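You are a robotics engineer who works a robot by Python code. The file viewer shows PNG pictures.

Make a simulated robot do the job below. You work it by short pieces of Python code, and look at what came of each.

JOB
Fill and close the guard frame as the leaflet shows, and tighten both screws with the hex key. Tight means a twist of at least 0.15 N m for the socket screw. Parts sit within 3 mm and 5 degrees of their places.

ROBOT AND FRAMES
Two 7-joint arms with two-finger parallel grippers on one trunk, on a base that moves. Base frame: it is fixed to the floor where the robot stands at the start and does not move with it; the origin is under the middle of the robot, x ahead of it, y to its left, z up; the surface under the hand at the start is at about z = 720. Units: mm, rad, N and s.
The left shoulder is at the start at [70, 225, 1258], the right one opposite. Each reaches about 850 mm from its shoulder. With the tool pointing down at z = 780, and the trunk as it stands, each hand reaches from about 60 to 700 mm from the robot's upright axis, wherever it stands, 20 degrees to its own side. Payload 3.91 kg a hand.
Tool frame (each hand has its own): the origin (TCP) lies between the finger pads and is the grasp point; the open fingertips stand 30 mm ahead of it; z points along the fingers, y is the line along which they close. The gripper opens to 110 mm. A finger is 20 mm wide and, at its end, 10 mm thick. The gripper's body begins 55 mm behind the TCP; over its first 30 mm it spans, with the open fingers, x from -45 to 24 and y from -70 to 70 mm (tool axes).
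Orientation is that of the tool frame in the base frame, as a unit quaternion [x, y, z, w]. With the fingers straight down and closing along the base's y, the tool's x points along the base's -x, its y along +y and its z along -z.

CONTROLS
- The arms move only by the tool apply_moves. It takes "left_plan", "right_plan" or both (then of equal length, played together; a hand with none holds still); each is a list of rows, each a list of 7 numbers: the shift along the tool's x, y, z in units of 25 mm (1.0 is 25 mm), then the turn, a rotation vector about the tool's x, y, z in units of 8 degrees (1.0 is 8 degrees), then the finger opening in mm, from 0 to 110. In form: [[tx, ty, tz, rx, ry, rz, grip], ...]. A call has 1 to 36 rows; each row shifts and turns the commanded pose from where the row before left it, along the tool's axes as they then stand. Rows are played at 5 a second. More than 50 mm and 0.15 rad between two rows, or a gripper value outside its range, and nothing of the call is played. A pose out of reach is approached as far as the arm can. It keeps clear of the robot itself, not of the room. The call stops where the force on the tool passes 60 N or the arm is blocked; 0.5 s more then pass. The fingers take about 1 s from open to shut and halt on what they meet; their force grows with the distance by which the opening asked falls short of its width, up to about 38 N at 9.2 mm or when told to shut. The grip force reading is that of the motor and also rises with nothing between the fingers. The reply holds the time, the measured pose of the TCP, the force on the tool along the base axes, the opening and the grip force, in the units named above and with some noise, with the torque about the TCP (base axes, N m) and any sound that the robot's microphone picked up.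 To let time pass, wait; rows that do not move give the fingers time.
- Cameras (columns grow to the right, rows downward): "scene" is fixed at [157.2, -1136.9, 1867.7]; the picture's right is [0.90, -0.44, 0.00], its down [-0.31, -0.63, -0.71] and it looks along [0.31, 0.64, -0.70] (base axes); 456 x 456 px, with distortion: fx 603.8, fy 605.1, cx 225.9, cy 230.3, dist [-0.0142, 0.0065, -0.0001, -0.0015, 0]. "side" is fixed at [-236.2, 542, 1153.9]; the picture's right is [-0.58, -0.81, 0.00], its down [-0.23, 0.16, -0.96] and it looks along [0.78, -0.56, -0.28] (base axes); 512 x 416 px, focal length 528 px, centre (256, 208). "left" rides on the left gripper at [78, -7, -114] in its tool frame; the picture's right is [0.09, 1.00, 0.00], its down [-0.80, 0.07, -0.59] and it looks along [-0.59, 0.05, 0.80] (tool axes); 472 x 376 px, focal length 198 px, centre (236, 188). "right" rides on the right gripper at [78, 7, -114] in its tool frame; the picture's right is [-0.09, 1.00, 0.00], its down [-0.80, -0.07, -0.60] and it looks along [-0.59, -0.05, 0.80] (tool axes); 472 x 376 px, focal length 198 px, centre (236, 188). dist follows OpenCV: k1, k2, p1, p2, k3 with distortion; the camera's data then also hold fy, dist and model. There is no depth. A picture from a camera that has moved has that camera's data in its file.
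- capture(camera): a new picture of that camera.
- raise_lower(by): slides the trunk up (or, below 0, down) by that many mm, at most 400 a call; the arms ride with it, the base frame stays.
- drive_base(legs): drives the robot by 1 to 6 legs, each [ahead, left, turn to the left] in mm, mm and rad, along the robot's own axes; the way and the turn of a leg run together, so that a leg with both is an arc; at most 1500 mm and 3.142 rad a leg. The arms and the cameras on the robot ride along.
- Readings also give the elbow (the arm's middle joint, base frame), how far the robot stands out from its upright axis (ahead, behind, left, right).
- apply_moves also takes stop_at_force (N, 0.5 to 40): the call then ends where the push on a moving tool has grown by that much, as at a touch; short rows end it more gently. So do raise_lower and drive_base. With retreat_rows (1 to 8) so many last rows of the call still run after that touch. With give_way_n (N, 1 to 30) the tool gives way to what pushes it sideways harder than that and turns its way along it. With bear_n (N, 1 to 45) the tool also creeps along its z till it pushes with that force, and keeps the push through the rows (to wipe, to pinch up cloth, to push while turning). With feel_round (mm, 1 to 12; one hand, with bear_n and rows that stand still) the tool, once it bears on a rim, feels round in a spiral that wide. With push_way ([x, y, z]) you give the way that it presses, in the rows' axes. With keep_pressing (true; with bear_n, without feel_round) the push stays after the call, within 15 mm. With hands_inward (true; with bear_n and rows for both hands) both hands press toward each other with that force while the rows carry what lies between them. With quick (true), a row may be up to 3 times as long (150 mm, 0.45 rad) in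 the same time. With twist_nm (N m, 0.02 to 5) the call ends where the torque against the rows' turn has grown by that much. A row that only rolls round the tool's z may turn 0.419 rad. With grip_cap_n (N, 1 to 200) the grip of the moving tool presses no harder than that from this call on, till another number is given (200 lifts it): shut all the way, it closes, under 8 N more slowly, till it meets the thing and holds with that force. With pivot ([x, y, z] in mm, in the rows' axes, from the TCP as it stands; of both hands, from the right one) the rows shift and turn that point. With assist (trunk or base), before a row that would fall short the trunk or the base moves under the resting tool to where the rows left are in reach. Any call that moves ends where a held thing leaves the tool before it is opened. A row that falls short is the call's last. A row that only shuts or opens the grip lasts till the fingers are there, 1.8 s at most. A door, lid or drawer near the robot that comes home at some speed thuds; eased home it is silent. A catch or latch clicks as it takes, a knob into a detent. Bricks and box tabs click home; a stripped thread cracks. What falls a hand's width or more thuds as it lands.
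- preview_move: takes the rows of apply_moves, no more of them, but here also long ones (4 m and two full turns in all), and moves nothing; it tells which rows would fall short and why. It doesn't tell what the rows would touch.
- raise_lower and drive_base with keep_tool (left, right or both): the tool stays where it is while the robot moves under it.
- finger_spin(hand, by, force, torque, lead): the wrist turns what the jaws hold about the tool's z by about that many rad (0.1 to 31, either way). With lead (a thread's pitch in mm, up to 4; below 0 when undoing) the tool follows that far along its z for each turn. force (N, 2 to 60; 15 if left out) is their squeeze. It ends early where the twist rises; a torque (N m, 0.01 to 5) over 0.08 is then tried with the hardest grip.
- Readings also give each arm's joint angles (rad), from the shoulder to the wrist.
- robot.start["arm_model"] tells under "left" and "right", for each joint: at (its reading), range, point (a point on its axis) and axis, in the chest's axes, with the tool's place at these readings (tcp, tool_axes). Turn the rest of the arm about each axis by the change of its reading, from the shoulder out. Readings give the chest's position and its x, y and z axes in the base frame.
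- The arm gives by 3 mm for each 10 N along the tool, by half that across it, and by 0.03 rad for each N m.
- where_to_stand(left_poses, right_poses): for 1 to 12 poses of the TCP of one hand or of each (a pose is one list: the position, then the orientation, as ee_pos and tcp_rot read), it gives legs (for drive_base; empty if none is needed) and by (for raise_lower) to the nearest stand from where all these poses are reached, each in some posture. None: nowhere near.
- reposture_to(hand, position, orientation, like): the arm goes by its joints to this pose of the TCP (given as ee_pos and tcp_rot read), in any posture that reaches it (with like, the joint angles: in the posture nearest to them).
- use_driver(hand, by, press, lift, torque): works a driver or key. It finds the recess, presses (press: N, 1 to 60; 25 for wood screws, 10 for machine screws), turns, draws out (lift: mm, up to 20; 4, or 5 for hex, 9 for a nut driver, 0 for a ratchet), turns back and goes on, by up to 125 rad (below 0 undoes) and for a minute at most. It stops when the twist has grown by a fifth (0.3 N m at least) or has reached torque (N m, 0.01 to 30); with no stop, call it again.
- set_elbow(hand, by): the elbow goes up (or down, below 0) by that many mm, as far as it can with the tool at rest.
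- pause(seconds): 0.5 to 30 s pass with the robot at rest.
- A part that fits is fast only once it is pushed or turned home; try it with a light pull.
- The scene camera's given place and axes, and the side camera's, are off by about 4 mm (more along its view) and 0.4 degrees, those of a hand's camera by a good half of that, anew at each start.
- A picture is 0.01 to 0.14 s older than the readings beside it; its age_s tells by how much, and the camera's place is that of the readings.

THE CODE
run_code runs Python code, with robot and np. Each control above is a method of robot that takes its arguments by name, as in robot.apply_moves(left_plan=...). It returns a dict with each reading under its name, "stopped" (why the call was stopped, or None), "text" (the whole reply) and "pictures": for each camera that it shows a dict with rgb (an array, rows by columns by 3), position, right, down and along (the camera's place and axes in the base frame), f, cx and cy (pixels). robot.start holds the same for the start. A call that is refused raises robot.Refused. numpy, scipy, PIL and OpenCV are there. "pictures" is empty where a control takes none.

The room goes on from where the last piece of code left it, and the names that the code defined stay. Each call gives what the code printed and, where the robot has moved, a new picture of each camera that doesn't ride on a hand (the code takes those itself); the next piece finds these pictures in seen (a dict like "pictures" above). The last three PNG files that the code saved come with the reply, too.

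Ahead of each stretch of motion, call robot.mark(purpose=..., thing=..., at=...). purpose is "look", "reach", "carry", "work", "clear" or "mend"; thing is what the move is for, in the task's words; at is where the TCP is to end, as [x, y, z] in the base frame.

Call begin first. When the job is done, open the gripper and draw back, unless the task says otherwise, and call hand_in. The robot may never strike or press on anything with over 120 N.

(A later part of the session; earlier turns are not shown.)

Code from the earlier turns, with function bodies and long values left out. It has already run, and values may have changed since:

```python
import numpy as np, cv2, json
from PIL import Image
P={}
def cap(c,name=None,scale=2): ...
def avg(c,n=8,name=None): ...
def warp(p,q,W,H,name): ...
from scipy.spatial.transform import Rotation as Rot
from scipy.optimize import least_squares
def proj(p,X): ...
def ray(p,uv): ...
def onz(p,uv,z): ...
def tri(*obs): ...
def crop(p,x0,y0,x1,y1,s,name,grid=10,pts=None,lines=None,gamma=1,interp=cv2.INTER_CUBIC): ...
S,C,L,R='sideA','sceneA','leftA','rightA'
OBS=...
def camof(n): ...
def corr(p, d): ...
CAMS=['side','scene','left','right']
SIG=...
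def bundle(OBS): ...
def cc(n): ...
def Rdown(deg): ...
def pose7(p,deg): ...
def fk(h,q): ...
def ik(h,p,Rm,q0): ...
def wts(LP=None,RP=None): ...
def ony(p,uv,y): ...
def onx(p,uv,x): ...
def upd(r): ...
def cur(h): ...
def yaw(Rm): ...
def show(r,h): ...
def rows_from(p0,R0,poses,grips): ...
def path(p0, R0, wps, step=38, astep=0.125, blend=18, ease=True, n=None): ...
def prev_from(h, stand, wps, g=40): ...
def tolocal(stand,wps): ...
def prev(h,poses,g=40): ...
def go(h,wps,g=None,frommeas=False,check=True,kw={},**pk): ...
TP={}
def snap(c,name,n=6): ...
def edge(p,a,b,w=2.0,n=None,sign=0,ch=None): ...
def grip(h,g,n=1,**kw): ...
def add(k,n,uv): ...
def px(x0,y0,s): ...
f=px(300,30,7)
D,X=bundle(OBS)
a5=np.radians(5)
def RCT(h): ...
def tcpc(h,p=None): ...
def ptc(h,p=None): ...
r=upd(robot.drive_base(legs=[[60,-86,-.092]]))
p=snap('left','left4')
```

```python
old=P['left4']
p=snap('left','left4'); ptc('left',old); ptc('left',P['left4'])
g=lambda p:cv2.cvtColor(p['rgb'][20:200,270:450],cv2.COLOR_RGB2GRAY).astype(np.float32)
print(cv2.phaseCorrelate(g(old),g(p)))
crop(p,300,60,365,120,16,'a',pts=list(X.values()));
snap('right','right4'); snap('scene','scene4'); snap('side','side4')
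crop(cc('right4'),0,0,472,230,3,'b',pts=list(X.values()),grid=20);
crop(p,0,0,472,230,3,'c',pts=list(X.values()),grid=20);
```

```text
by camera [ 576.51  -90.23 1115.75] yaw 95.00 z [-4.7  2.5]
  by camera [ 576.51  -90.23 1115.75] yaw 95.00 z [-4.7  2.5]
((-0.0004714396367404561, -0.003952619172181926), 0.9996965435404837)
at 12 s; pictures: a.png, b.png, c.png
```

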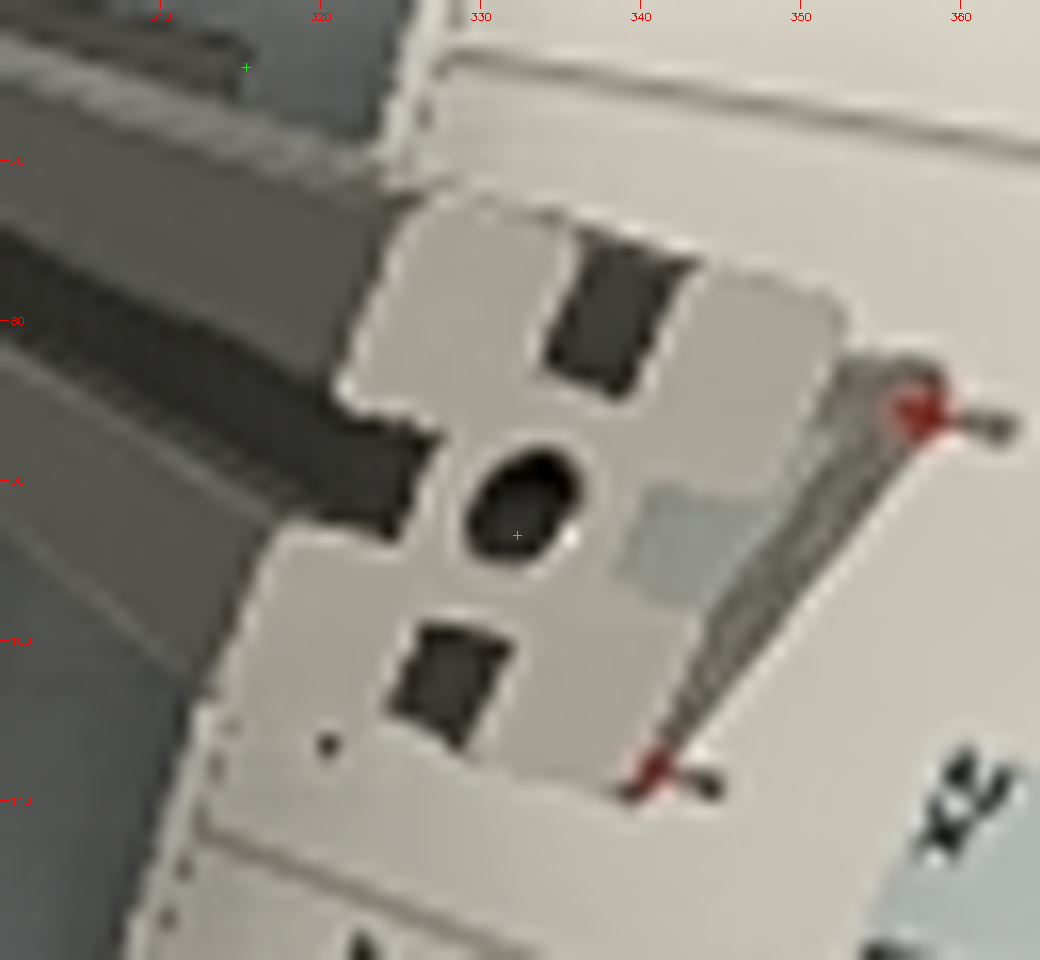

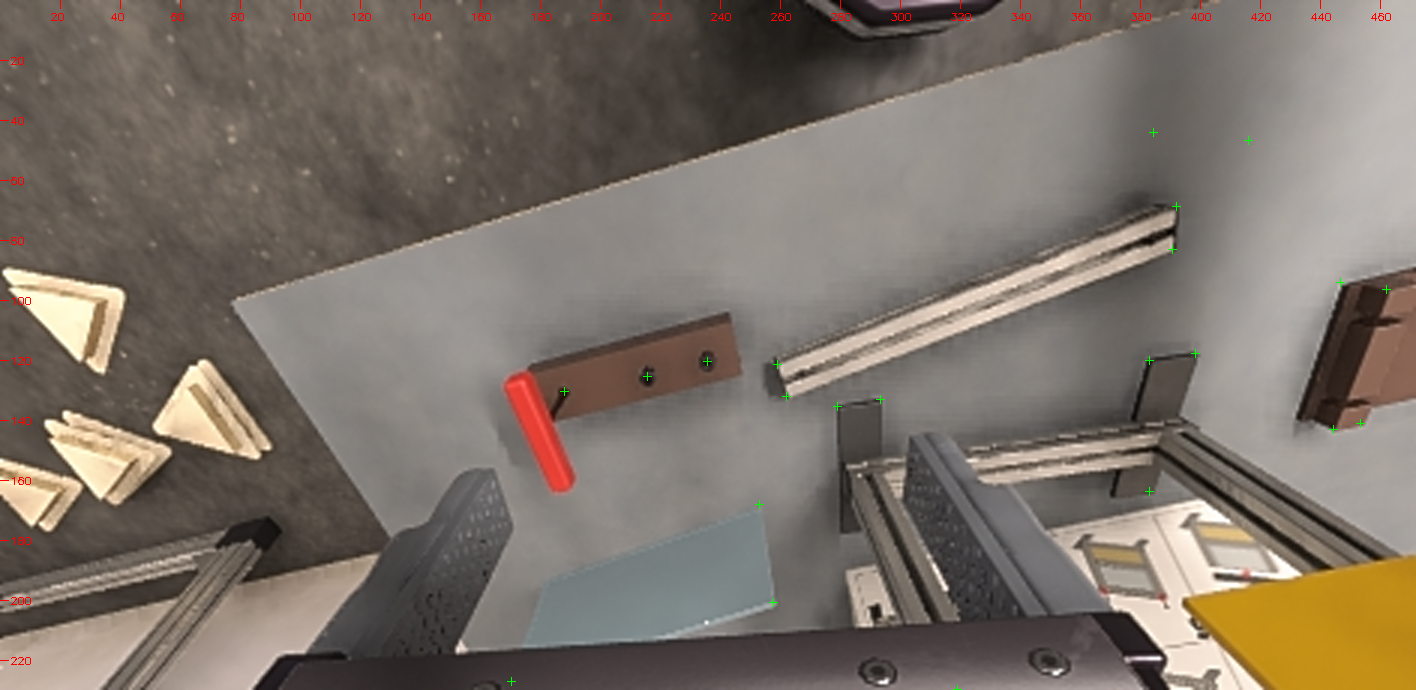

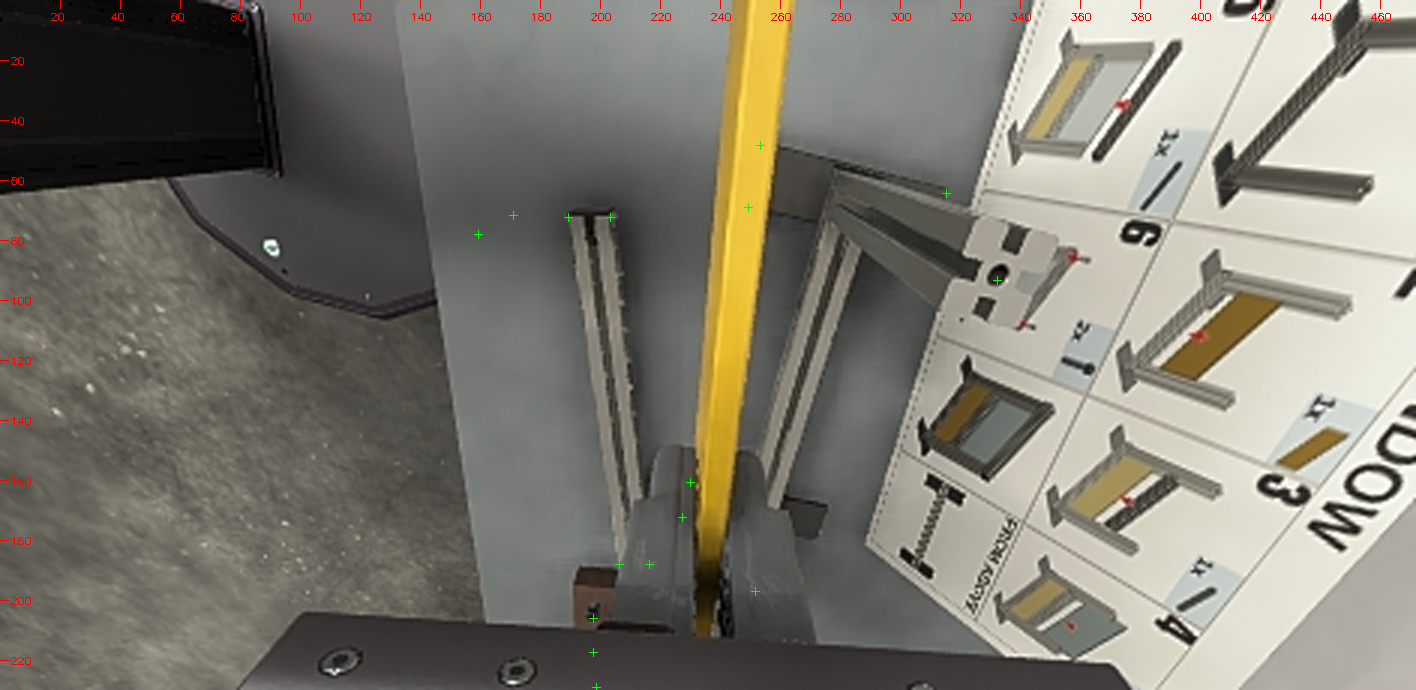

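```python
f=px(250,40,7)
add('pL','left3',f(469,1166)); add('fLL','left3',f(73,562)); add('fLR','left3',f(35,660)); add('fLB','left3',f(415,668)); add('r4','left3',f(500,198)); add('r5','left3',f(462,286)); add('r1','left3',f(72,211))
add('pL','left4',(300+524/16,60+507/16)); add('fLB','left4',(300+256/16,60+46/16)); add('tLF','left4',(189.5,71.6)); add('s1','left4',(197.6,204.3))
def fromtcp(n,tp=None):
    p=dict(P[n]); h=camof(n); a,Rm=tp or TP[n]; B,c=RCT(h); p['position']=a+Rm@c; p['right'],p['down'],p['along']=(Rm@B).T; return p
def blend(n,w):
    a,Ra=TP[n]; b,Rb=tcpc(camof(n),P[n])
    return a*w+b*(1-w), Rb@Rot.from_rotvec(w*Rot.from_matrix(Rb.T@Ra).as_rotvec()).as_matrix()
def bundle2(OBS,w=1,sp=None,extra=None,verbose=True):
    names=[k for k in OBS if len(OBS[k])>1]; pics=sorted({n for k in names for n in OBS[k]})
    B={n:(fromtcp(n,blend(n,w)) if n in TP else P[n]) for n in pics}; hp=[n for n in pics if n in TP] if sp is not None else []
    X0=np.array([tri(*[(B[n],uv) for n,uv in OBS[k].items()])[0] for k in names]); m=24+6*len(hp)
    idx={n:[i for i,k in enumerate(names) if n in OBS[k]] for n in pics}; uvs={n:np.array([OBS[names[i]][n] for i in idx[n]]) for n in pics}
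    def cams(v):
        out={}
        for n in pics:
            c=camof(n); i=CAMS.index(c); d=v[6*i:6*i+6]*SIG[c]
            if n in hp: j=24+6*hp.index(n); d=d+v[j:j+6]*sp
            out[n]=corr(B[n],d)
        return out
    def res(v):
        Xs=v[m:].reshape(-1,3); cs=cams(v); r=[v[:m]]
        for n in pics: r.append(((proj(cs[n],Xs[idx[n]])-uvs[n])/.35).ravel())
        if extra: r.append(extra(dict(zip(names,Xs))))
        return np.concatenate(r)
    s=least_squares(res,np.r_[np.zeros(m),X0.ravel()],loss='soft_l1',f_scale=1.5)
    if verbose:
        print('cost',round(s.cost,1),'rms',np.sqrt(np.mean(s.fun[m:]**2))*.35); print(s.x[:24].reshape(4,6))
        for j,n in enumerate(hp): print(n,s.x[24+6*j:30+6*j])
    return {c:s.x[6*i:6*i+6]*SIG[c] for i,c in enumerate(CAMS)},dict(zip(names,s.x[m:].reshape(-1,3))),cams(s.x)
for w in (0,.5,1):
    D_,X_,CS=bundle2(OBS,w); print(w,X_['pL'],X_['pR'],(X_['yTL']+X_['yTR'])/2)
for n in TP:
    if n.startswith('right'): ptc('right',P[n]); print(n,TP[n][0],TP[n][1][:2,2]*1000,yaw(TP[n][1]))
```

```text
cost 64.8 rms 0.29666112525294575
[[ 0.71  1.06 -0.28  0.23  0.39 -0.16]
 [-0.45 -0.13 -0.45 -0.76  0.18  0.16]
 [ 0.31  0.3   0.62  0.03  0.42 -0.64]
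 [ 0.18  0.42 -0.28  0.43 -0.28 -0.76]]
0 [ 668.23  -38.09 1006.2 ] [ 662.22 -308.47 1005.88] [413.07  32.91 813.51]
cost 56.7 rms 0.26998314899307463
[[ 0.8   0.94 -0.38  0.25  0.15 -0.03]
 [-0.39 -0.11 -0.44 -0.59  0.16 -0.05]
 [ 0.7  -0.25  0.33 -0.34  0.56 -0.93]
 [ 0.5   0.82 -0.2   0.02  0.15 -0.79]]
0.5 [ 668.48  -36.94 1006.74] [ 662.74 -307.5  1006.33] [413.35  33.68 814.02]
cost 56.5 rms 0.2621479277934092
[[ 0.86  0.81 -0.47  0.27 -0.08  0.09]
 [-0.31 -0.09 -0.42 -0.43  0.14 -0.25]
 [ 1.07 -0.84  0.02 -0.75  0.71 -1.18]
 [ 0.82  1.28 -0.13 -0.34  0.58 -0.83]]
1 [ 668.74  -35.72 1007.17] [ 663.26 -306.51 1006.77] [413.61  34.48 814.54]
  by camera [ 418.16 -294.61 1133.06] yaw 179.96 z [-3.   1.3]
rightA [ 417.4 -295.2 1132.8] [-4.  2.] 180.0002291838056
  by camera [ 418.44 -294.49 1132.77] yaw 179.97 z [-4.   2.2]
right3 [ 417.6 -295.1 1132.5] [-4.  2.] 180.0002291838056
  by camera [ 446.44 -421.38 1132.64] yaw 174.74 z [-2.7  3.6]
right4 [ 445.2 -420.3 1131. ] [-1.81  4.09] 174.72748017744536
at 12 s; pictures: none, as the robot has not moved
```

```python
SP=np.r_[.4,.4,.4,.001,.001,.001]
D,X,CS=bundle2(OBS,.6,SP,verbose=False)
def cc(n):
    if n in CS: return dict(CS[n],rgb=P[n]['rgb'])
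    return corr(fromtcp(n,blend(n,.6)) if n in TP else P[n],D[camof(n)])
r=upd(robot.drive_base(legs=[[60,-106,-.109]])); show(r,'left'); print(r['robot x, y, heading'],r['chest position'],r['chest axes'])
CMD={h:cur(h) for h in('left','right')}
p=snap('left','left5'); ptc('left'); snap('right','right5'); snap('scene','scene5'); snap('side','side5')
crop(p,0,0,472,230,3,'a',pts=list(X.values()),grid=20);
crop(p,240,40,340,200,8,'b');
crop(p,130,40,240,200,8,'c');
```

```text
left t 13.7 stop None p [ 616.2 -259.7 1115.8] yaw 88.87 z [-2.8  2.9] F [0.6, 0.6, -2.2] T [-0.02, 0.02, -0.03] open 5.5 gf 37.7 {}
[101.9, -203.0, -0.198] [104.6, -205.8, 1257.4] [[0.9802, -0.1979, -0.0045], [0.1979, 0.9802, 0.0021], [0.004, -0.003, 1.0]]
  by camera [ 617.   -258.98 1115.71] yaw 88.81 z [-4.3  2.2]
at 14 s; pictures: scene, side, a.png, b.png, c.png
```

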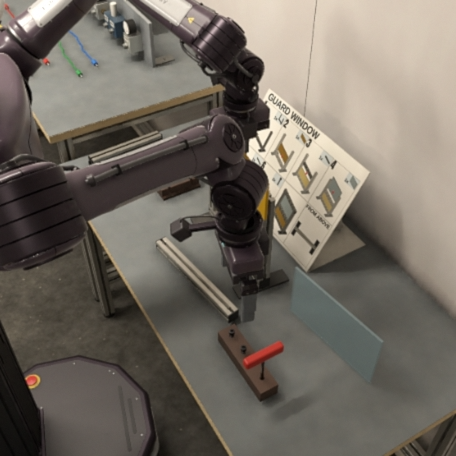

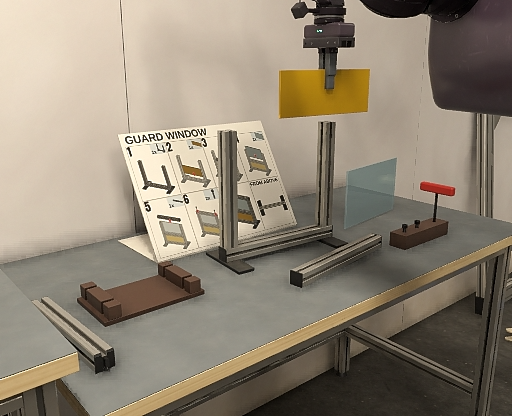

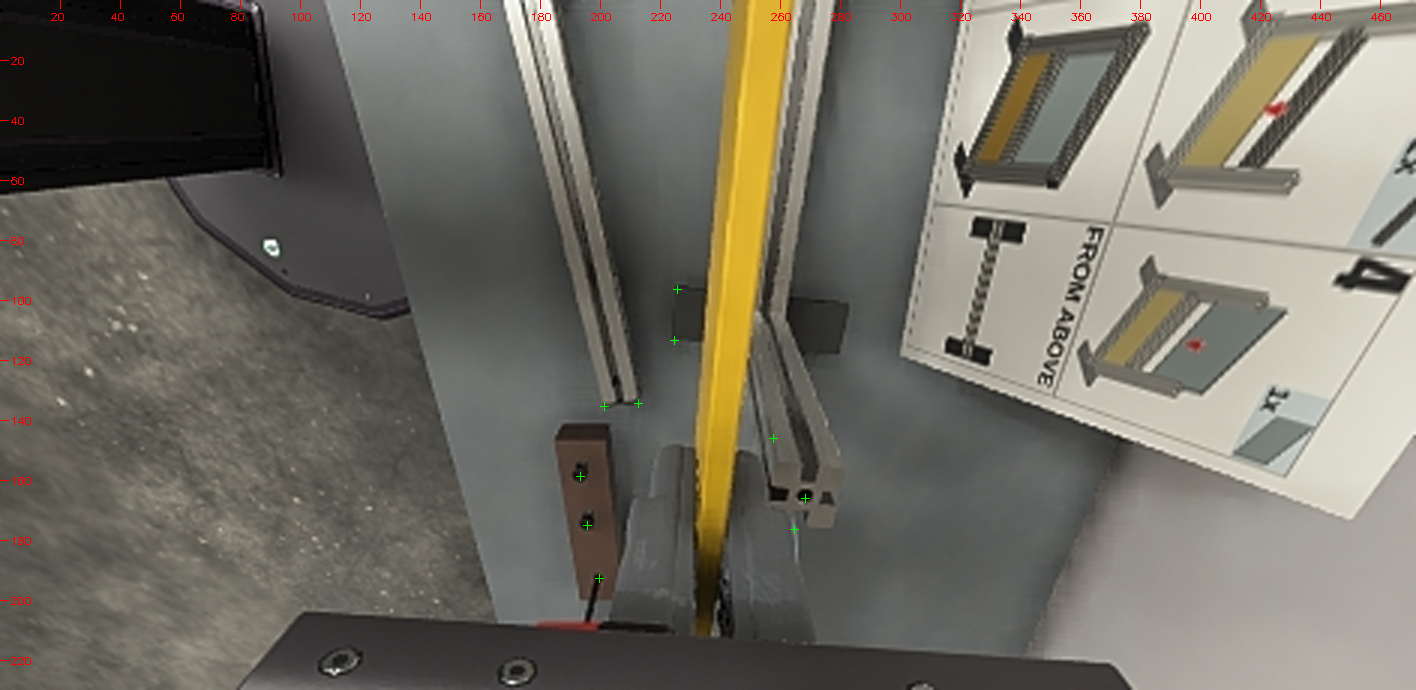

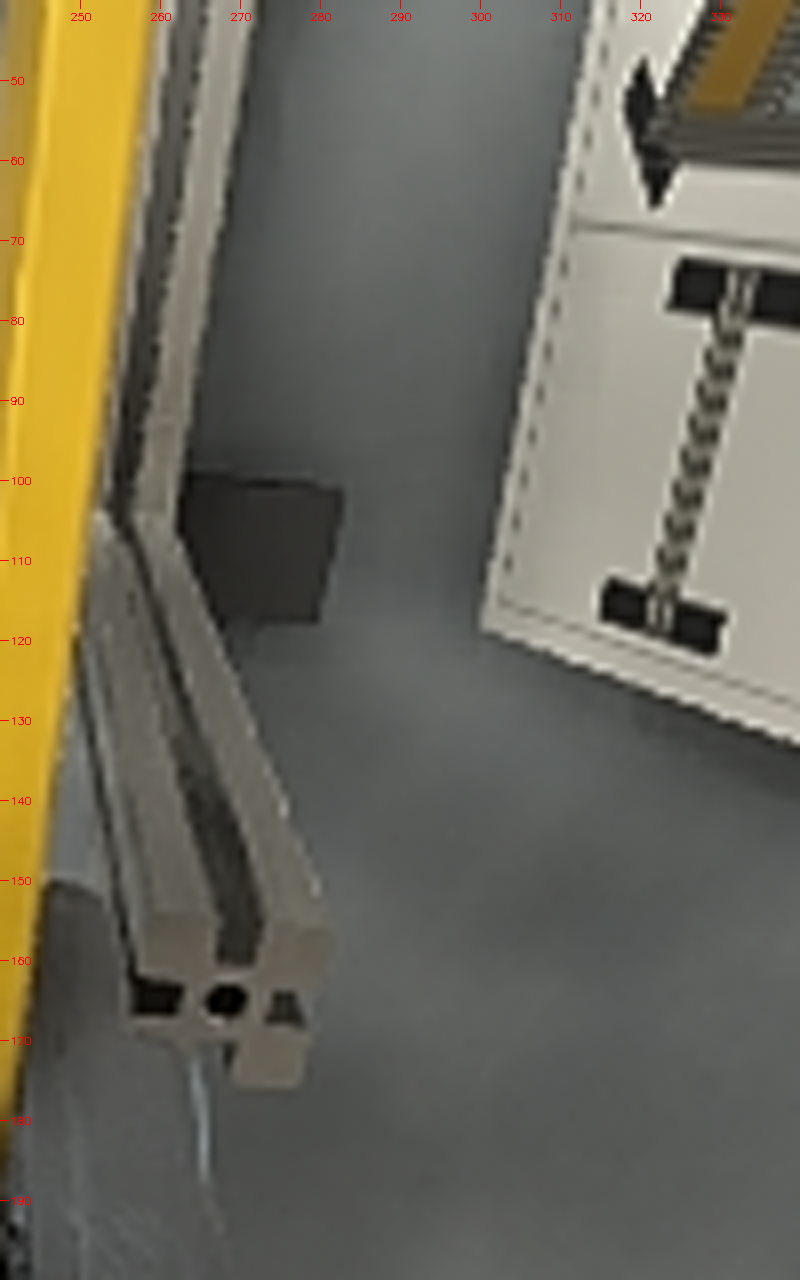

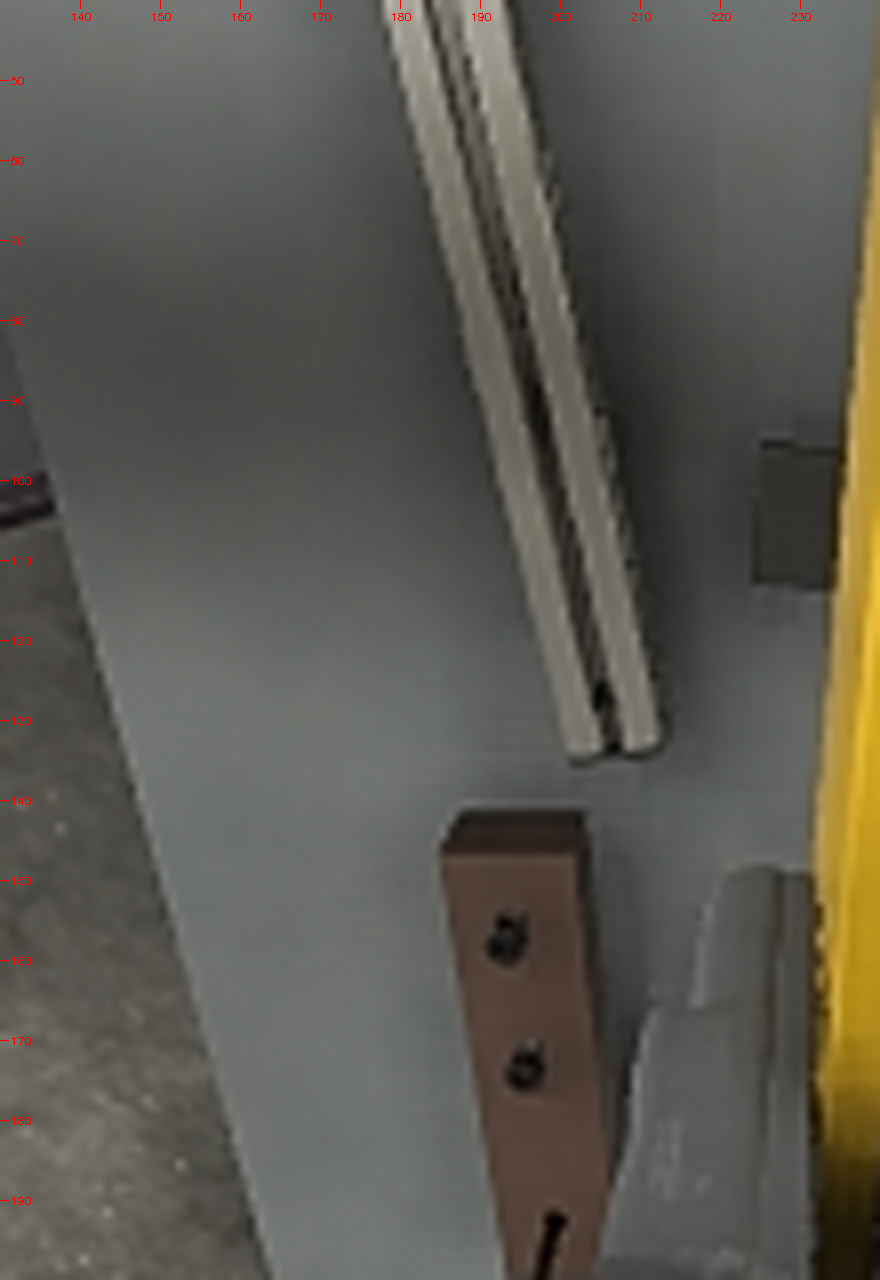

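```python
f=px(240,40,8)
add('pR','left5',f(227,1001)); add('fRB1','left5',f(346,492)); add('fRB2','left5',f(318,625)); add('lfR','left5',f(481,629)); add('lfR','left4',(245+261/6,1088/6)); add('fRB1','left4',(245+187/6,1015/6)); add('fRB2','left4',(245+163/6,1079/6))
add('fRB1',C,(140+855/6,115+924/6)); add('fRB2',C,(140+896/6,115+986/6)); add('fRB1',L,(605/6,943/6)); add('fRB2',L,(514/6,937/6)); add('lfR',L,(556/6,1025/6))
f=px(130,40,8)
add('fRL','left5',f(761,444)); add('fRR','left5',f(752,582)); add('tRF','left5',f(569,762)); add('tRB','left5',f(662,750)); add('s1','left5',f(506,944)); add('s2','left5',f(525,1072)); add('kb','left5',f(555,1221))
def inter(e1,e2):
    a,b=e1[:2]; c,d=e2[:2]; t=np.linalg.solve(np.stack([b-a,c-d],1),c-a); return a+t[0]*(b-a)
def quad(p,q,ch,w=2.5):
    q=np.array(q,float); E=[]
    for i in range(4):
        a,b=q[i],q[(i+1)%4]; E.append(edge(p,a+(b-a)*.07,b-(b-a)*.07,w,ch=ch))
    return np.array([inter(E[i-1],E[i]) for i in range(4)])
def ypts(k):  # x shift, half length, top z, height, pitch
    x0,hl,zt,H,pt=k; Q=np.array([[hl,2.7,zt],[-hl,-2.7,zt],[-hl,-2.7,zt+H],[hl,2.7,zt+H+1]]); Q[1,2]-=.5
    return Q@Rot.from_euler('y',pt).as_matrix().T+[x0,0,0]
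HELD=[]
for i in '345':
    a,Rm=TP['left'+i]; p=cc('side'+i); q=quad(p,proj(p,ypts([0,126,-10,94,0])@Rm.T+a),(1,0,-1)); HELD.append(('side'+i,'left'+i,q)); print(q-proj(p,ypts([0,126,-10,94,0])@Rm.T+a))
def bundle3(OBS,w=.6,sp=SP,extra=None,k0=(),verbose=True):
    names=[k for k in OBS if len(OBS[k])>1]; pics=sorted({n for k in names for n in OBS[k]})
    hp=[n for n in pics if n in TP]; TB={n:blend(n,w) for n in hp}
    B={n:(fromtcp(n,TB[n]) if n in TP else P[n]) for n in pics}
    X0=np.array([tri(*[(B[n],uv) for n,uv in OBS[k].items()])[0] for k in names]); m=24+6*len(hp); nk=len(k0)
    idx={n:[i for i,k in enumerate(names) if n in OBS[k]] for n in pics}; uvs={n:np.array([OBS[names[i]][n] for i in idx[n]]) for n in pics}
    def cams(v):
        out={}; T={}
        for n in pics:
            c=camof(n); i=CAMS.index(c); d=v[6*i:6*i+6]*SIG[c]; b=B[n]
            if n in hp:
                j=24+6*hp.index(n); e=v[j:j+6]*sp; T[n]=(TB[n][0]+e[:3],Rot.from_rotvec(e[3:]).as_matrix()@TB[n][1]); b=fromtcp(n,T[n])
            out[n]=corr(b,d)
        return out,T
    def res(v):
        Xs=v[m+nk:].reshape(-1,3); cs,T=cams(v); r=[v[:m]]
        for n in pics: r.append(((proj(cs[n],Xs[idx[n]])-uvs[n])/.35).ravel())
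        if extra: r.append(extra(dict(zip(names,Xs)),cs,T,v[m:m+nk]))
        return np.concatenate(r)
    s=least_squares(res,np.r_[np.zeros(m),k0,X0.ravel()],loss='soft_l1',f_scale=1.5,x_scale='jac')
    cs,T=cams(s.x)
    if verbose:
        print('cost',round(s.cost,1),'rms',np.sqrt(np.mean(s.fun[m:]**2))*.35); print(s.x[:24].reshape(4,6))
        for j,n in enumerate(hp): print(n,s.x[24+6*j:30+6*j],'fit-reading',T[n][0]-TP[n][0],'fit-cam',T[n][0]-tcpc(camof(n),P[n])[0])
    return {c:s.x[6*i:6*i+6]*SIG[c] for i,c in enumerate(CAMS)},dict(zip(names,s.x[m+nk:].reshape(-1,3))),cs,T,s.x[m:m+nk]
eR=edge(P['left5'],(264.5,3),(245.5,145),ch=(1,0,-1)); eL=edge(P['left5'],(244,3),(232.2,145),ch=(1,0,-1)); print(eR,eL)
def linres(p,A,B,e):
    a,b=proj(p,A),proj(p,B); t=(b-a)/np.linalg.norm(b-a); n=np.array([-t[1],t[0]]); return np.array([(e[0]-a)@n,(e[1]-a)@n])
def ex(X,cs,T,k):
    r=[]
    for sn,ln,q in HELD:
        a,Rm=T[ln]; r.append(((proj(cs[S],ypts(k[:5])@Rm.T+a)-q)/.35).ravel())
    a,Rm=T['left2']; m=Rm.T@((X['yTL']+X['yTR'])/2-a); r.append([(m[0]-k[0])/.3,(m[2]-k[2])/.3])
    r.append([(X['pL'][2]-X['pR'][2])/.2,(np.linalg.norm(X['pL']-X['pR'])-270)/.3])
    a,Rm=T['left5']; th=k[5]
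    r.append(linres(cs['left5'],a+Rm@[90,th,k[2]+.5],a+Rm@[20,th,k[2]+.5],eR)/.3)
    r.append(linres(cs['left5'],a+Rm@[90,-th,k[2]+k[3]],a+Rm@[20,-th,k[2]+k[3]],eL)/.3)
    return np.concatenate(r)
D,X,CS,TT,K=bundle3(OBS,extra=ex,k0=[0,126,-10,94,0,3]); print(K,K[4]*1000)
for k in ['pL','pR','fLL','fRR','fLB','fRB2','r1']: print(k,X[k])
for a,b in [('pL','pR'),('fLL','fRR'),('fLB','fRB2')]:
    d=X[a]-X[b]; print(a,b,np.linalg.norm(d).round(1),np.degrees(np.arctan2(d[1],d[0])).round(2),(X[a]+X[b])/2)
T=Rdown(88.7); f=px(300,60,16)
for uv in [(422,620),(515,643),(385,712),(465,755),(540,368),(628,405),(580,235),(700,262),(465,520),(583,490)]: print(T.T@(onz(cc('left4'),f(*uv),X['pL'][2])-X['pL']))
```

```text
[[-0.21  0.07]
 [-0.25  0.38]
 [ 0.18  0.62]
 [-0.05  1.07]]
[[ 0.11  0.01]
 [ 0.05  0.91]
 [-0.07  0.93]
 [-0.28  0.47]]
[[-0.31  0.4 ]
 [-0.37  0.59]
 [-0.23  0.7 ]
 [ 0.05  0.6 ]]
(array([264.27,   2.97]), array([245.98, 145.06]), np.float64(0.1214356311799584)) (array([243.9 ,   2.99]), array([231.84, 144.97]), np.float64(0.16318244985165992))
cost 64.9 rms 0.2422501998545786
[[ 0.91  1.23 -0.38  0.58  0.14  0.35]
 [-0.7  -0.19  0.06 -0.53  0.14  0.04]
 [-0.11 -0.08  0.09 -0.33  0.99 -0.52]
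 [ 0.59  0.61 -0.25  0.01  0.44 -0.44]]
left1 [ 0.51  0.24 -0.35  0.09 -0.1   0.22] fit-reading [ 0.32 -0.08 -0.78] fit-cam [0.03 0.36 0.82]
left2 [ 0.57  0.58  1.02  0.26 -0.29  0.41] fit-reading [-0.09  0.19  0.39] fit-cam [0.71 0.3  0.43]
left3 [-0.73  0.38 -0.35 -0.11  0.44  0.32] fit-reading [ 0.21 -0.17 -0.17] fit-cam [-1.04  0.64 -0.09]
left4 [-0.15 -0.65 -0.29 -0.23  0.71 -0.42] fit-reading [-0.14 -0.35  0.02] fit-cam [ 0.05 -0.12 -0.33]
left5 [ 0.33 -1.29  0.08 -0.76 -0.39 -0.05] fit-reading [ 0.45 -0.23 -0.  ] fit-cam [-0.35 -0.95  0.09]
leftA [-0.49  0.28  0.01  0.46  0.53 -0.34] fit-reading [-0.37  0.18 -0.26] fit-cam [0.07 0.01 0.4 ]
rightA [ 0.11  0.14  0.12 -0.01  0.06  0.17] fit-reading [0.35 0.29 0.15] fit-cam [-0.41 -0.3  -0.11]
[  0.18 126.01 -10.09  94.95   0.     2.99] 1.4882317247069532
pL [ 667.47  -37.1  1007.38]
pR [ 661.6  -306.98 1007.34]
fLL [599.56 -17.39 725.86]
fRR [ 592.  -324.9  727. ]
fLB [737.81 -20.57 725.47]
fRB2 [ 730.34 -328.29  727.76]
r1 [562.33  85.9  720.45]
pL pR 269.9 88.75 [ 664.54 -172.04 1007.36]
fLL fRR 307.6 88.59 [ 595.78 -171.14  726.43]
fLB fRB2 307.8 88.61 [ 734.07 -174.43  726.62]
[-7.37 -3.38  0.  ]
[-7.46  3.22  0.  ]
[-13.12  -3.14   0.  ]
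[-14.58   3.33   0.  ]
[ 7.67 -3.    0.  ]
[6.87 3.42 0.  ]
[14.84 -4.14  0.  ]
[14.98  3.77  0.  ]
[-1.3  -3.46  0.  ]
[1.83 3.06 0.  ]
at 14 s; pictures: none, as the robot has not moved
```

```python
def cc(n):
    if n in CS: return dict(CS[n],rgb=P[n]['rgb'])
    return corr(fromtcp(n,blend(n,.6)) if n in TP else P[n],D[camof(n)])
FC=np.array([664.7,-172.2]); FY=88.67
r=go('left',[([FC[0],FC[1]-.2,1100],FY)],step=25)
p=snap('left','left6'); ptc('left'); snap('scene','scene6'); snap('side','side6')
crop(p,0,0,472,230,3,'a',pts=list(X.values()),grid=20);
a,Rm=cur('left'); yp=ypts(K[:5])@Rm.T+a
crop(cc('side6'),205,60,350,150,9,'b',pts=list(yp)+[X['pL'],X['pR']]);
crop(cc('scene6'),235,150,300,220,14,'c',pts=list(yp)+[X['pL'],X['pR']]);
```

```text
left t 15.6 stop None p [ 665.7 -171.  1100.1] yaw 88.87 z [-2.8  2.9] F [0.3, 0.1, -1.8] T [0.0, -0.04, 0.01] open 5.5 gf 37.9 {"left joints allow a turn about the tool's z of": [4.363, -1.92]}
   rows 6 err [1.  1.4 0.1] q [2.222, 0.347, -2.25, 1.491, -1.197, 0.639, 1.23]
  by camera [ 666.28 -172.09 1100.46] yaw 88.89 z [-3.7  0.2]
at 16 s; pictures: scene, side, a.png, b.png, c.png
```

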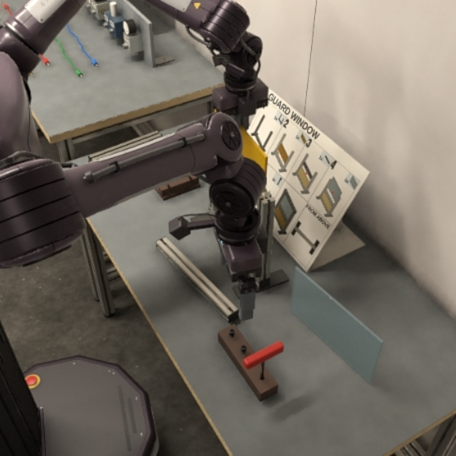

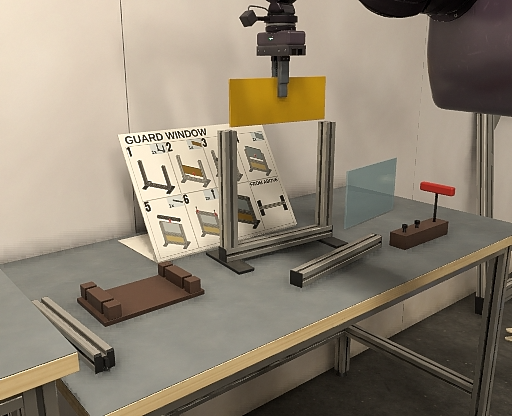

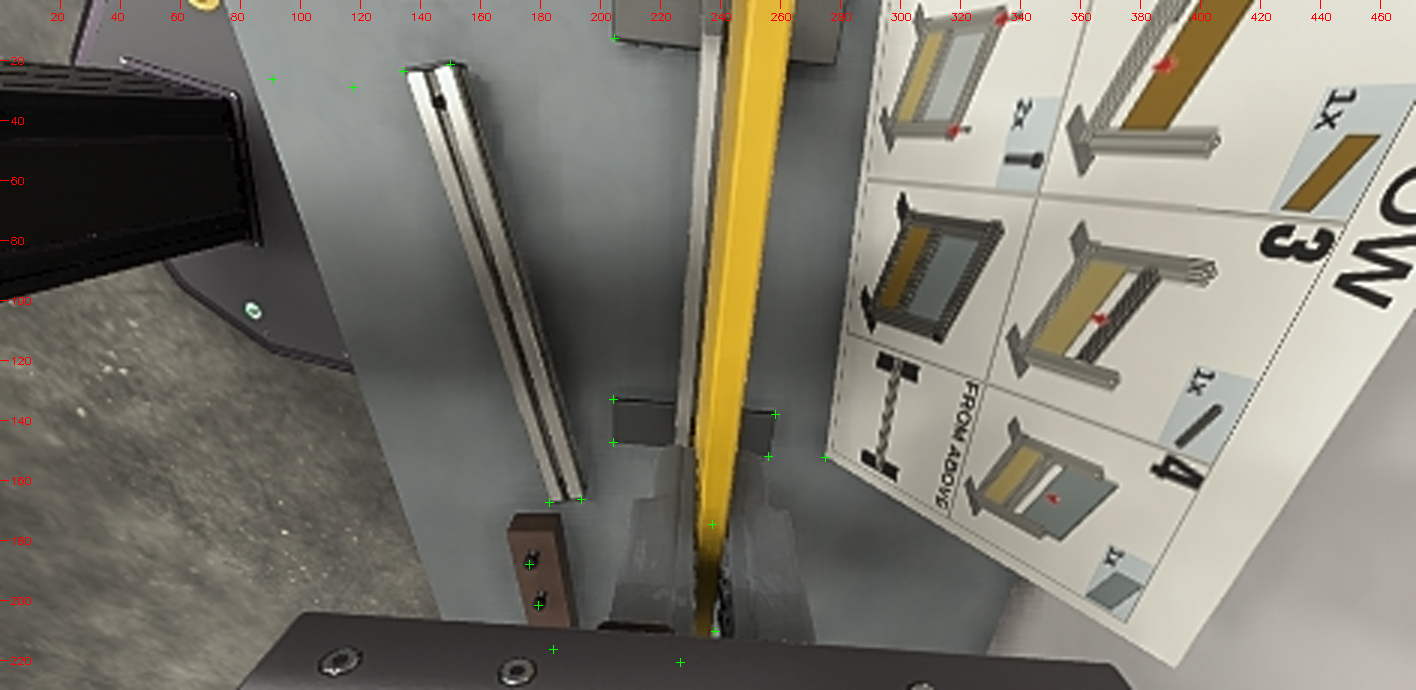

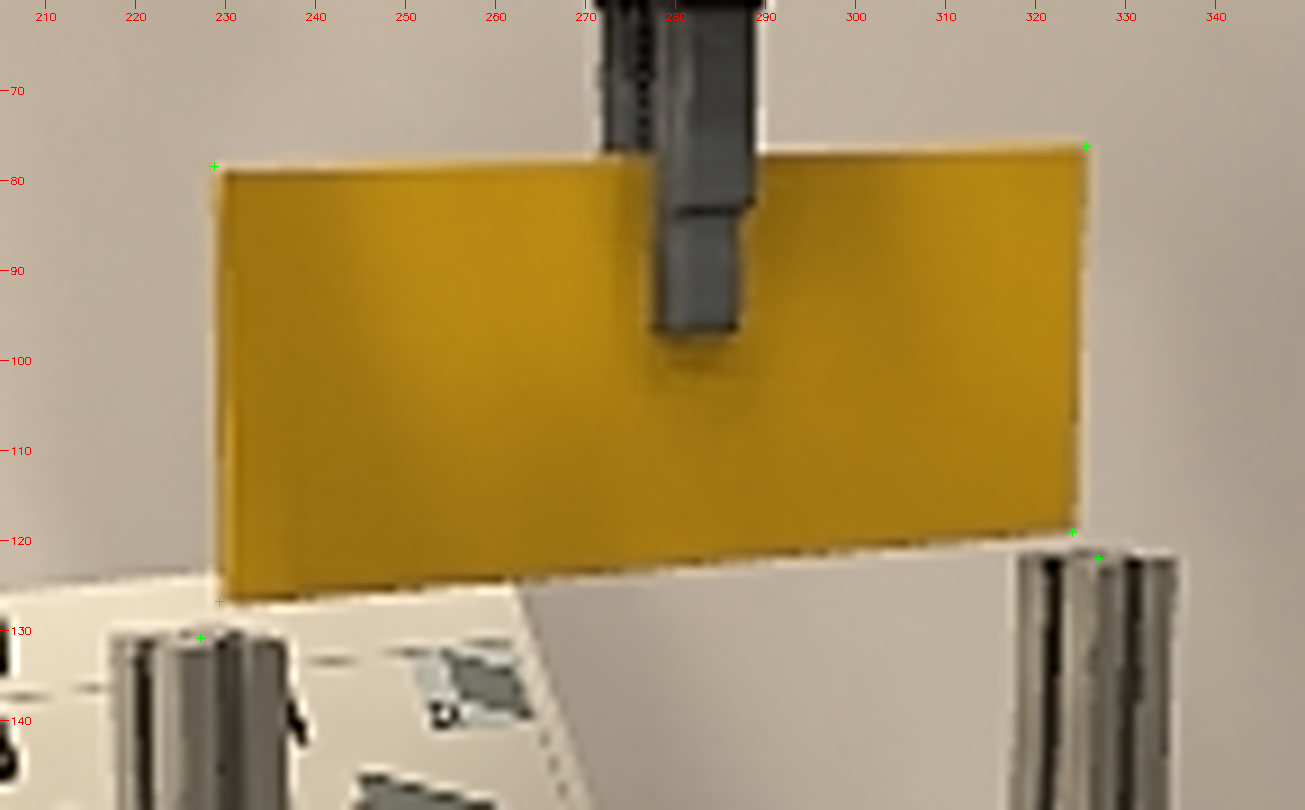

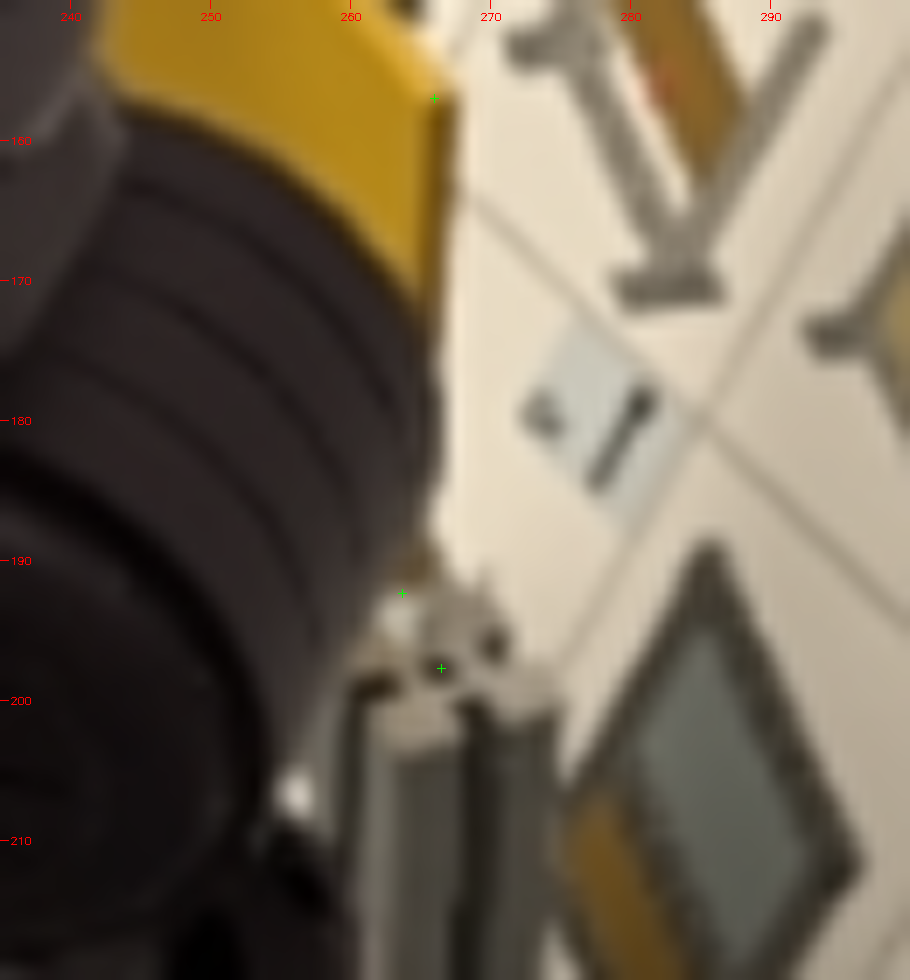

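```python
p=cc('left6')
crop(p,125,0,300,70,8,'a'); crop(p,160,115,300,215,9,'b');
```

```text
at 16 s; pictures: a.png, b.png
```

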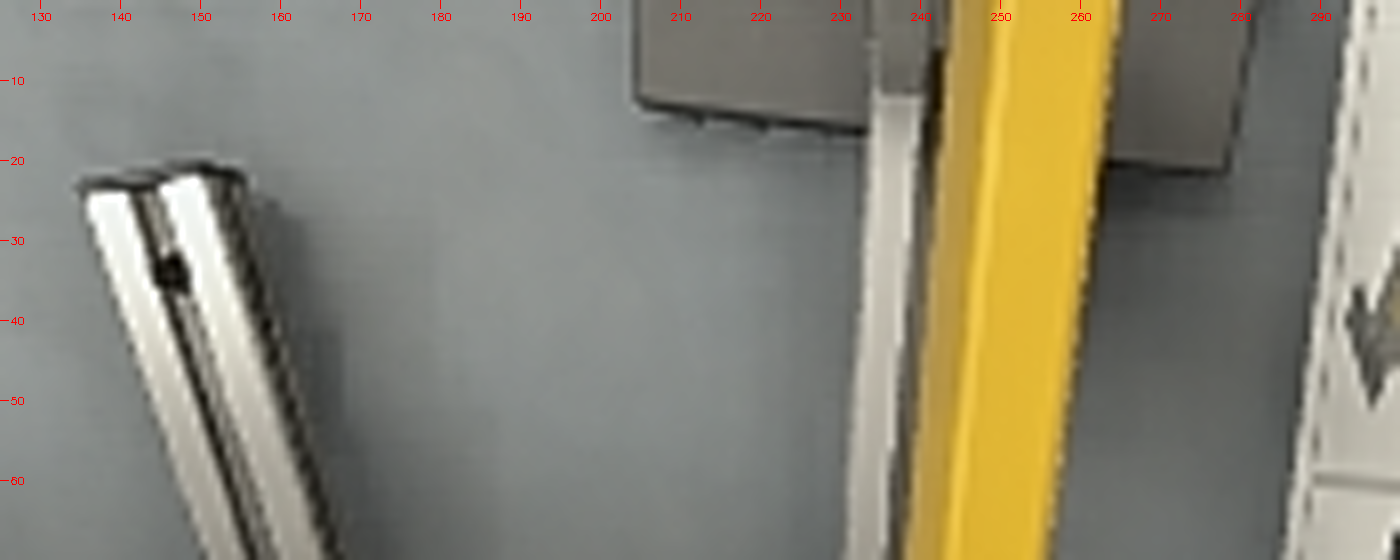

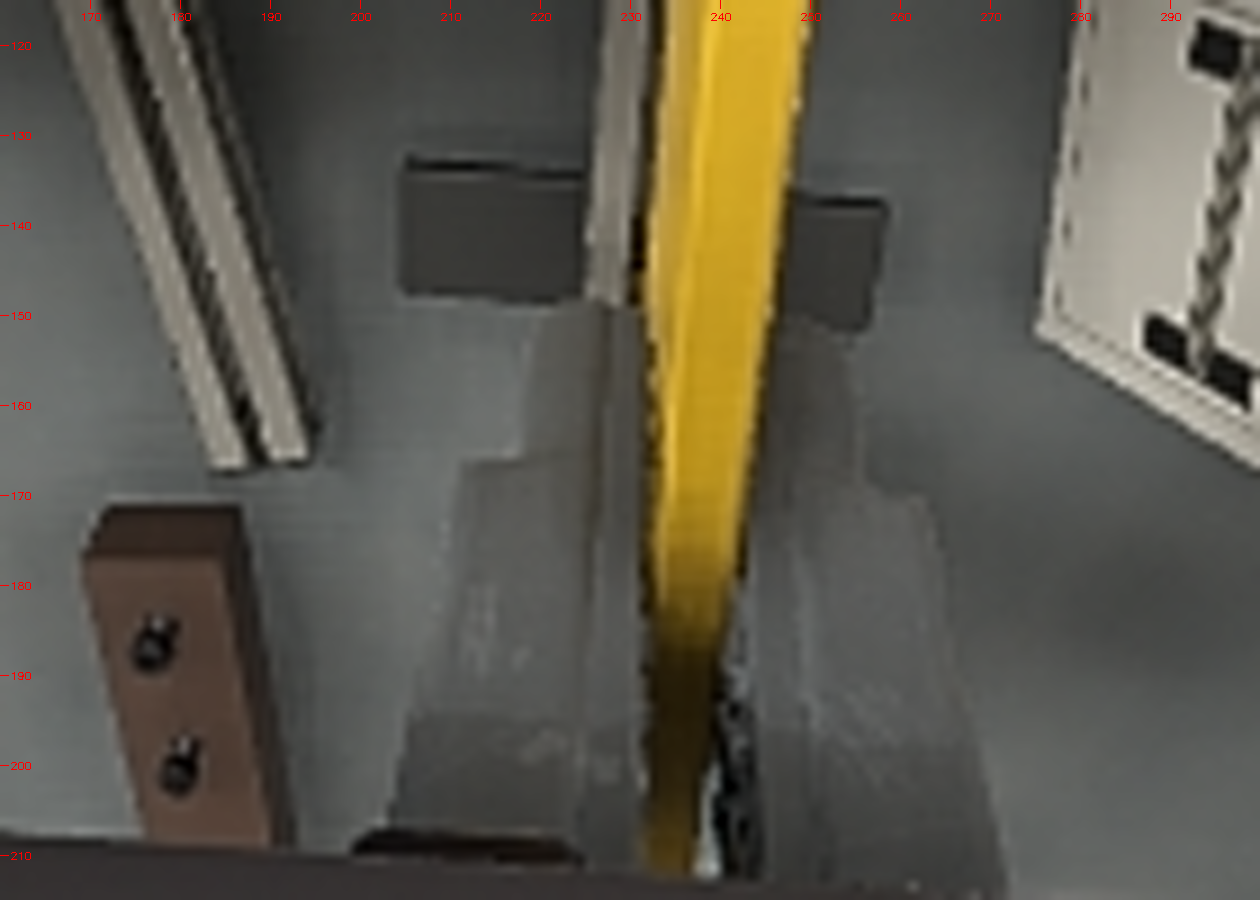

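```python
f=px(125,0,8); n='left6'
add('fLR',n,f(634,100)); add('tLF',n,f(79,186)); add('tLB',n,f(203,166))
f=px(160,115,9)
add('fRL',n,f(403,167)); add('fRR',n,f(399,293)); add('fRB1',n,f(890,208)); add('fRB2',n,f(868,332)); add('lfR',n,f(1033,333)); add('tRF',n,f(211,474)); add('tRB',n,f(312,464)); add('s1',n,f(152,652)); add('s2',n,f(177,777))
a,Rm=TP[n]; p=cc('side6'); q=quad(p,proj(p,ypts(K[:5])@Rm.T+a),(1,0,-1)); HELD.append(('side6',n,q))
D,X,CS,TT,K=bundle3(OBS,extra=ex,k0=K); print(K)
for a,b in [('pL','pR'),('fLL','fRR'),('fLB','fRB2')]:
    d=X[a]-X[b]; print(a,b,np.linalg.norm(d).round(1),np.degrees(np.arctan2(d[1],d[0])).round(2),(X[a]+X[b])/2)
a,Rm=TT[n]; print(a,yaw(Rm),Rm[:2,2]*1000,'bottom mid',a+Rm@[K[0],0,85])
T=Rdown(FY); p=cc(n)
for ab in (((234,14),(225.2,138)),((240.5,14),(230.3,138))):
    e=edge(p,*ab,w=1.2); print(e[2],[T.T@(onz(p,u,757)-np.r_[FC,757]) for u in e[:2]])
for n_,abs_ in (('left5',(((260.8,42),(253.6,102)),((265,42),(256.8,102)),((272,42),(262.2,102)))),('left4',(((274,76),(253,148)),((279,80),(256.5,158)),((282.5,82),(257.5,162)),((287,85),(261.3,165))))):
    p=cc(n_)
    for ab in abs_:
        e=edge(p,*ab,w=1.2); print(n_,e[2],[T.T@(onz(p,u,757)-np.r_[FC,757]) for u in e[:2]])
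```

```text
cost 75.5 rms 0.24582743918473585
[[ 0.89  1.45 -0.3   0.7   0.17  0.42]
 [-0.6  -0.06 -0.1  -0.49  0.13 -0.02]
 [-0.09 -0.03  0.13 -0.37  0.94 -0.59]
 [ 0.55  0.69 -0.28 -0.02  0.42 -0.52]]
left1 [ 0.64  0.31 -0.36  0.15 -0.2   0.15] fit-reading [ 0.37 -0.05 -0.79] fit-cam [0.08 0.39 0.82]
left2 [ 0.62  0.6   1.22  0.26 -0.33  0.41] fit-reading [-0.07  0.2   0.47] fit-cam [0.73 0.3  0.51]
left3 [-0.72  0.32 -0.28  0.    0.36  0.34] fit-reading [ 0.21 -0.19 -0.14] fit-cam [-1.04  0.61 -0.06]
left4 [-0.05 -0.75 -0.22 -0.    0.45 -0.38] fit-reading [-0.09 -0.39  0.05] fit-cam [ 0.1  -0.16 -0.3 ]
left5 [ 0.61 -1.56  0.15 -0.61 -0.77  0.14] fit-reading [ 0.56 -0.34  0.03] fit-cam [-0.23 -1.06  0.12]
left6 [-0.46  0.1  -0.31 -0.57  0.75 -0.23] fit-reading [ 0.05 -0.39  0.02] fit-cam [-0.53  0.69 -0.34]
leftA [-0.58  0.38  0.03  0.33  0.62 -0.33] fit-reading [-0.41  0.22 -0.25] fit-cam [0.03 0.05 0.41]
rightA [ 0.12  0.13  0.14 -0.02  0.05  0.19] fit-reading [0.35 0.29 0.16] fit-cam [-0.41 -0.31 -0.1 ]
[  0.09 126.03  -9.87  94.88   0.     3.01]
pL pR 270.0 88.77 [ 664.65 -172.23 1007.35]
fLL fRR 307.8 88.6 [ 595.86 -171.37  726.46]
fLB fRB2 307.9 88.68 [ 734.27 -174.59  726.53]
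[ 665.75 -171.39 1100.12] 88.86336574757009 [-3.89  1.25] bottom mid [ 665.42 -171.2  1015.12]
0.23067494807302286 [array([115.88, -13.53,   0.  ]), array([-111.11,  -13.98,    0.  ])]
0.20356619079300275 [array([116.89,  -3.55,   0.  ]), array([-109.97,   -2.83,    0.  ])]
left5 0.228951808332253 [array([-7.89, -4.51,  0.  ]), array([-116.56,   -3.69,    0.  ])]
left5 0.22043164846531063 [array([-7.17,  4.3 ,  0.  ]), array([-115.9 ,    3.68,    0.  ])]
left5 0.19363812890175808 [array([-5.85, 14.56,  0.  ]), array([-114.74,   15.03,    0.  ])]
left4 0.46680684959911617 [array([114.61, -14.92,   0.  ]), array([-52.19, -15.88,   0.  ])]
left4 0.17867493763637984 [array([109.72,  -4.28,   0.  ]), array([-77.82,  -3.85,   0.  ])]
left4 0.2604101180523029 [array([107.65,   3.91,   0.  ]), array([-89.04,   2.82,   0.  ])]
left4 0.17464218671061835 [array([104.19,  14.52,   0.  ]), array([-95.77,  14.33,   0.  ])]
at 16 s; pictures: none, as the robot has not moved
```

```python
def rel(h,d,dyaw=0,tilt=(0,0)):
    p,Rm=CMD[h]; return (p+np.array(d,float), Rot.from_rotvec([tilt[1],-tilt[0],np.radians(dyaw)]).as_matrix()@Rm)
r=go('left',[rel('left',[-.6,-.9,-4],-.15,(.002,-.001)),rel('left',[-.6,-.9,-20],-.15,(.002,-.001))],n=8,ease=False,blend=0,kw=dict(stop_at_force=3))
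ptc('left'); p=snap('side','side7'); crop(p,205,60,350,150,9,'b');
```

```text
left t 17.7 stop None p [ 664.5 -174.2 1079.3] yaw 88.38 z [ 2.8 -2.9] F [0.3, -0.4, -2.0] T [-0.07, 0.02, -0.05] open 5.5 gf 38.5 {"left joints allow a turn about the tool's z of": [4.363, -1.745]}
   rows 8 err [ 0.4 -0.9 -0.7] q [2.183, 0.358, -2.244, 1.51, -1.168, 0.588, 1.25]
  by camera [ 664.41 -174.39 1079.81] yaw 88.36 z [ 2.1 -3.8]
at 18 s; pictures: scene, side, b.png
```

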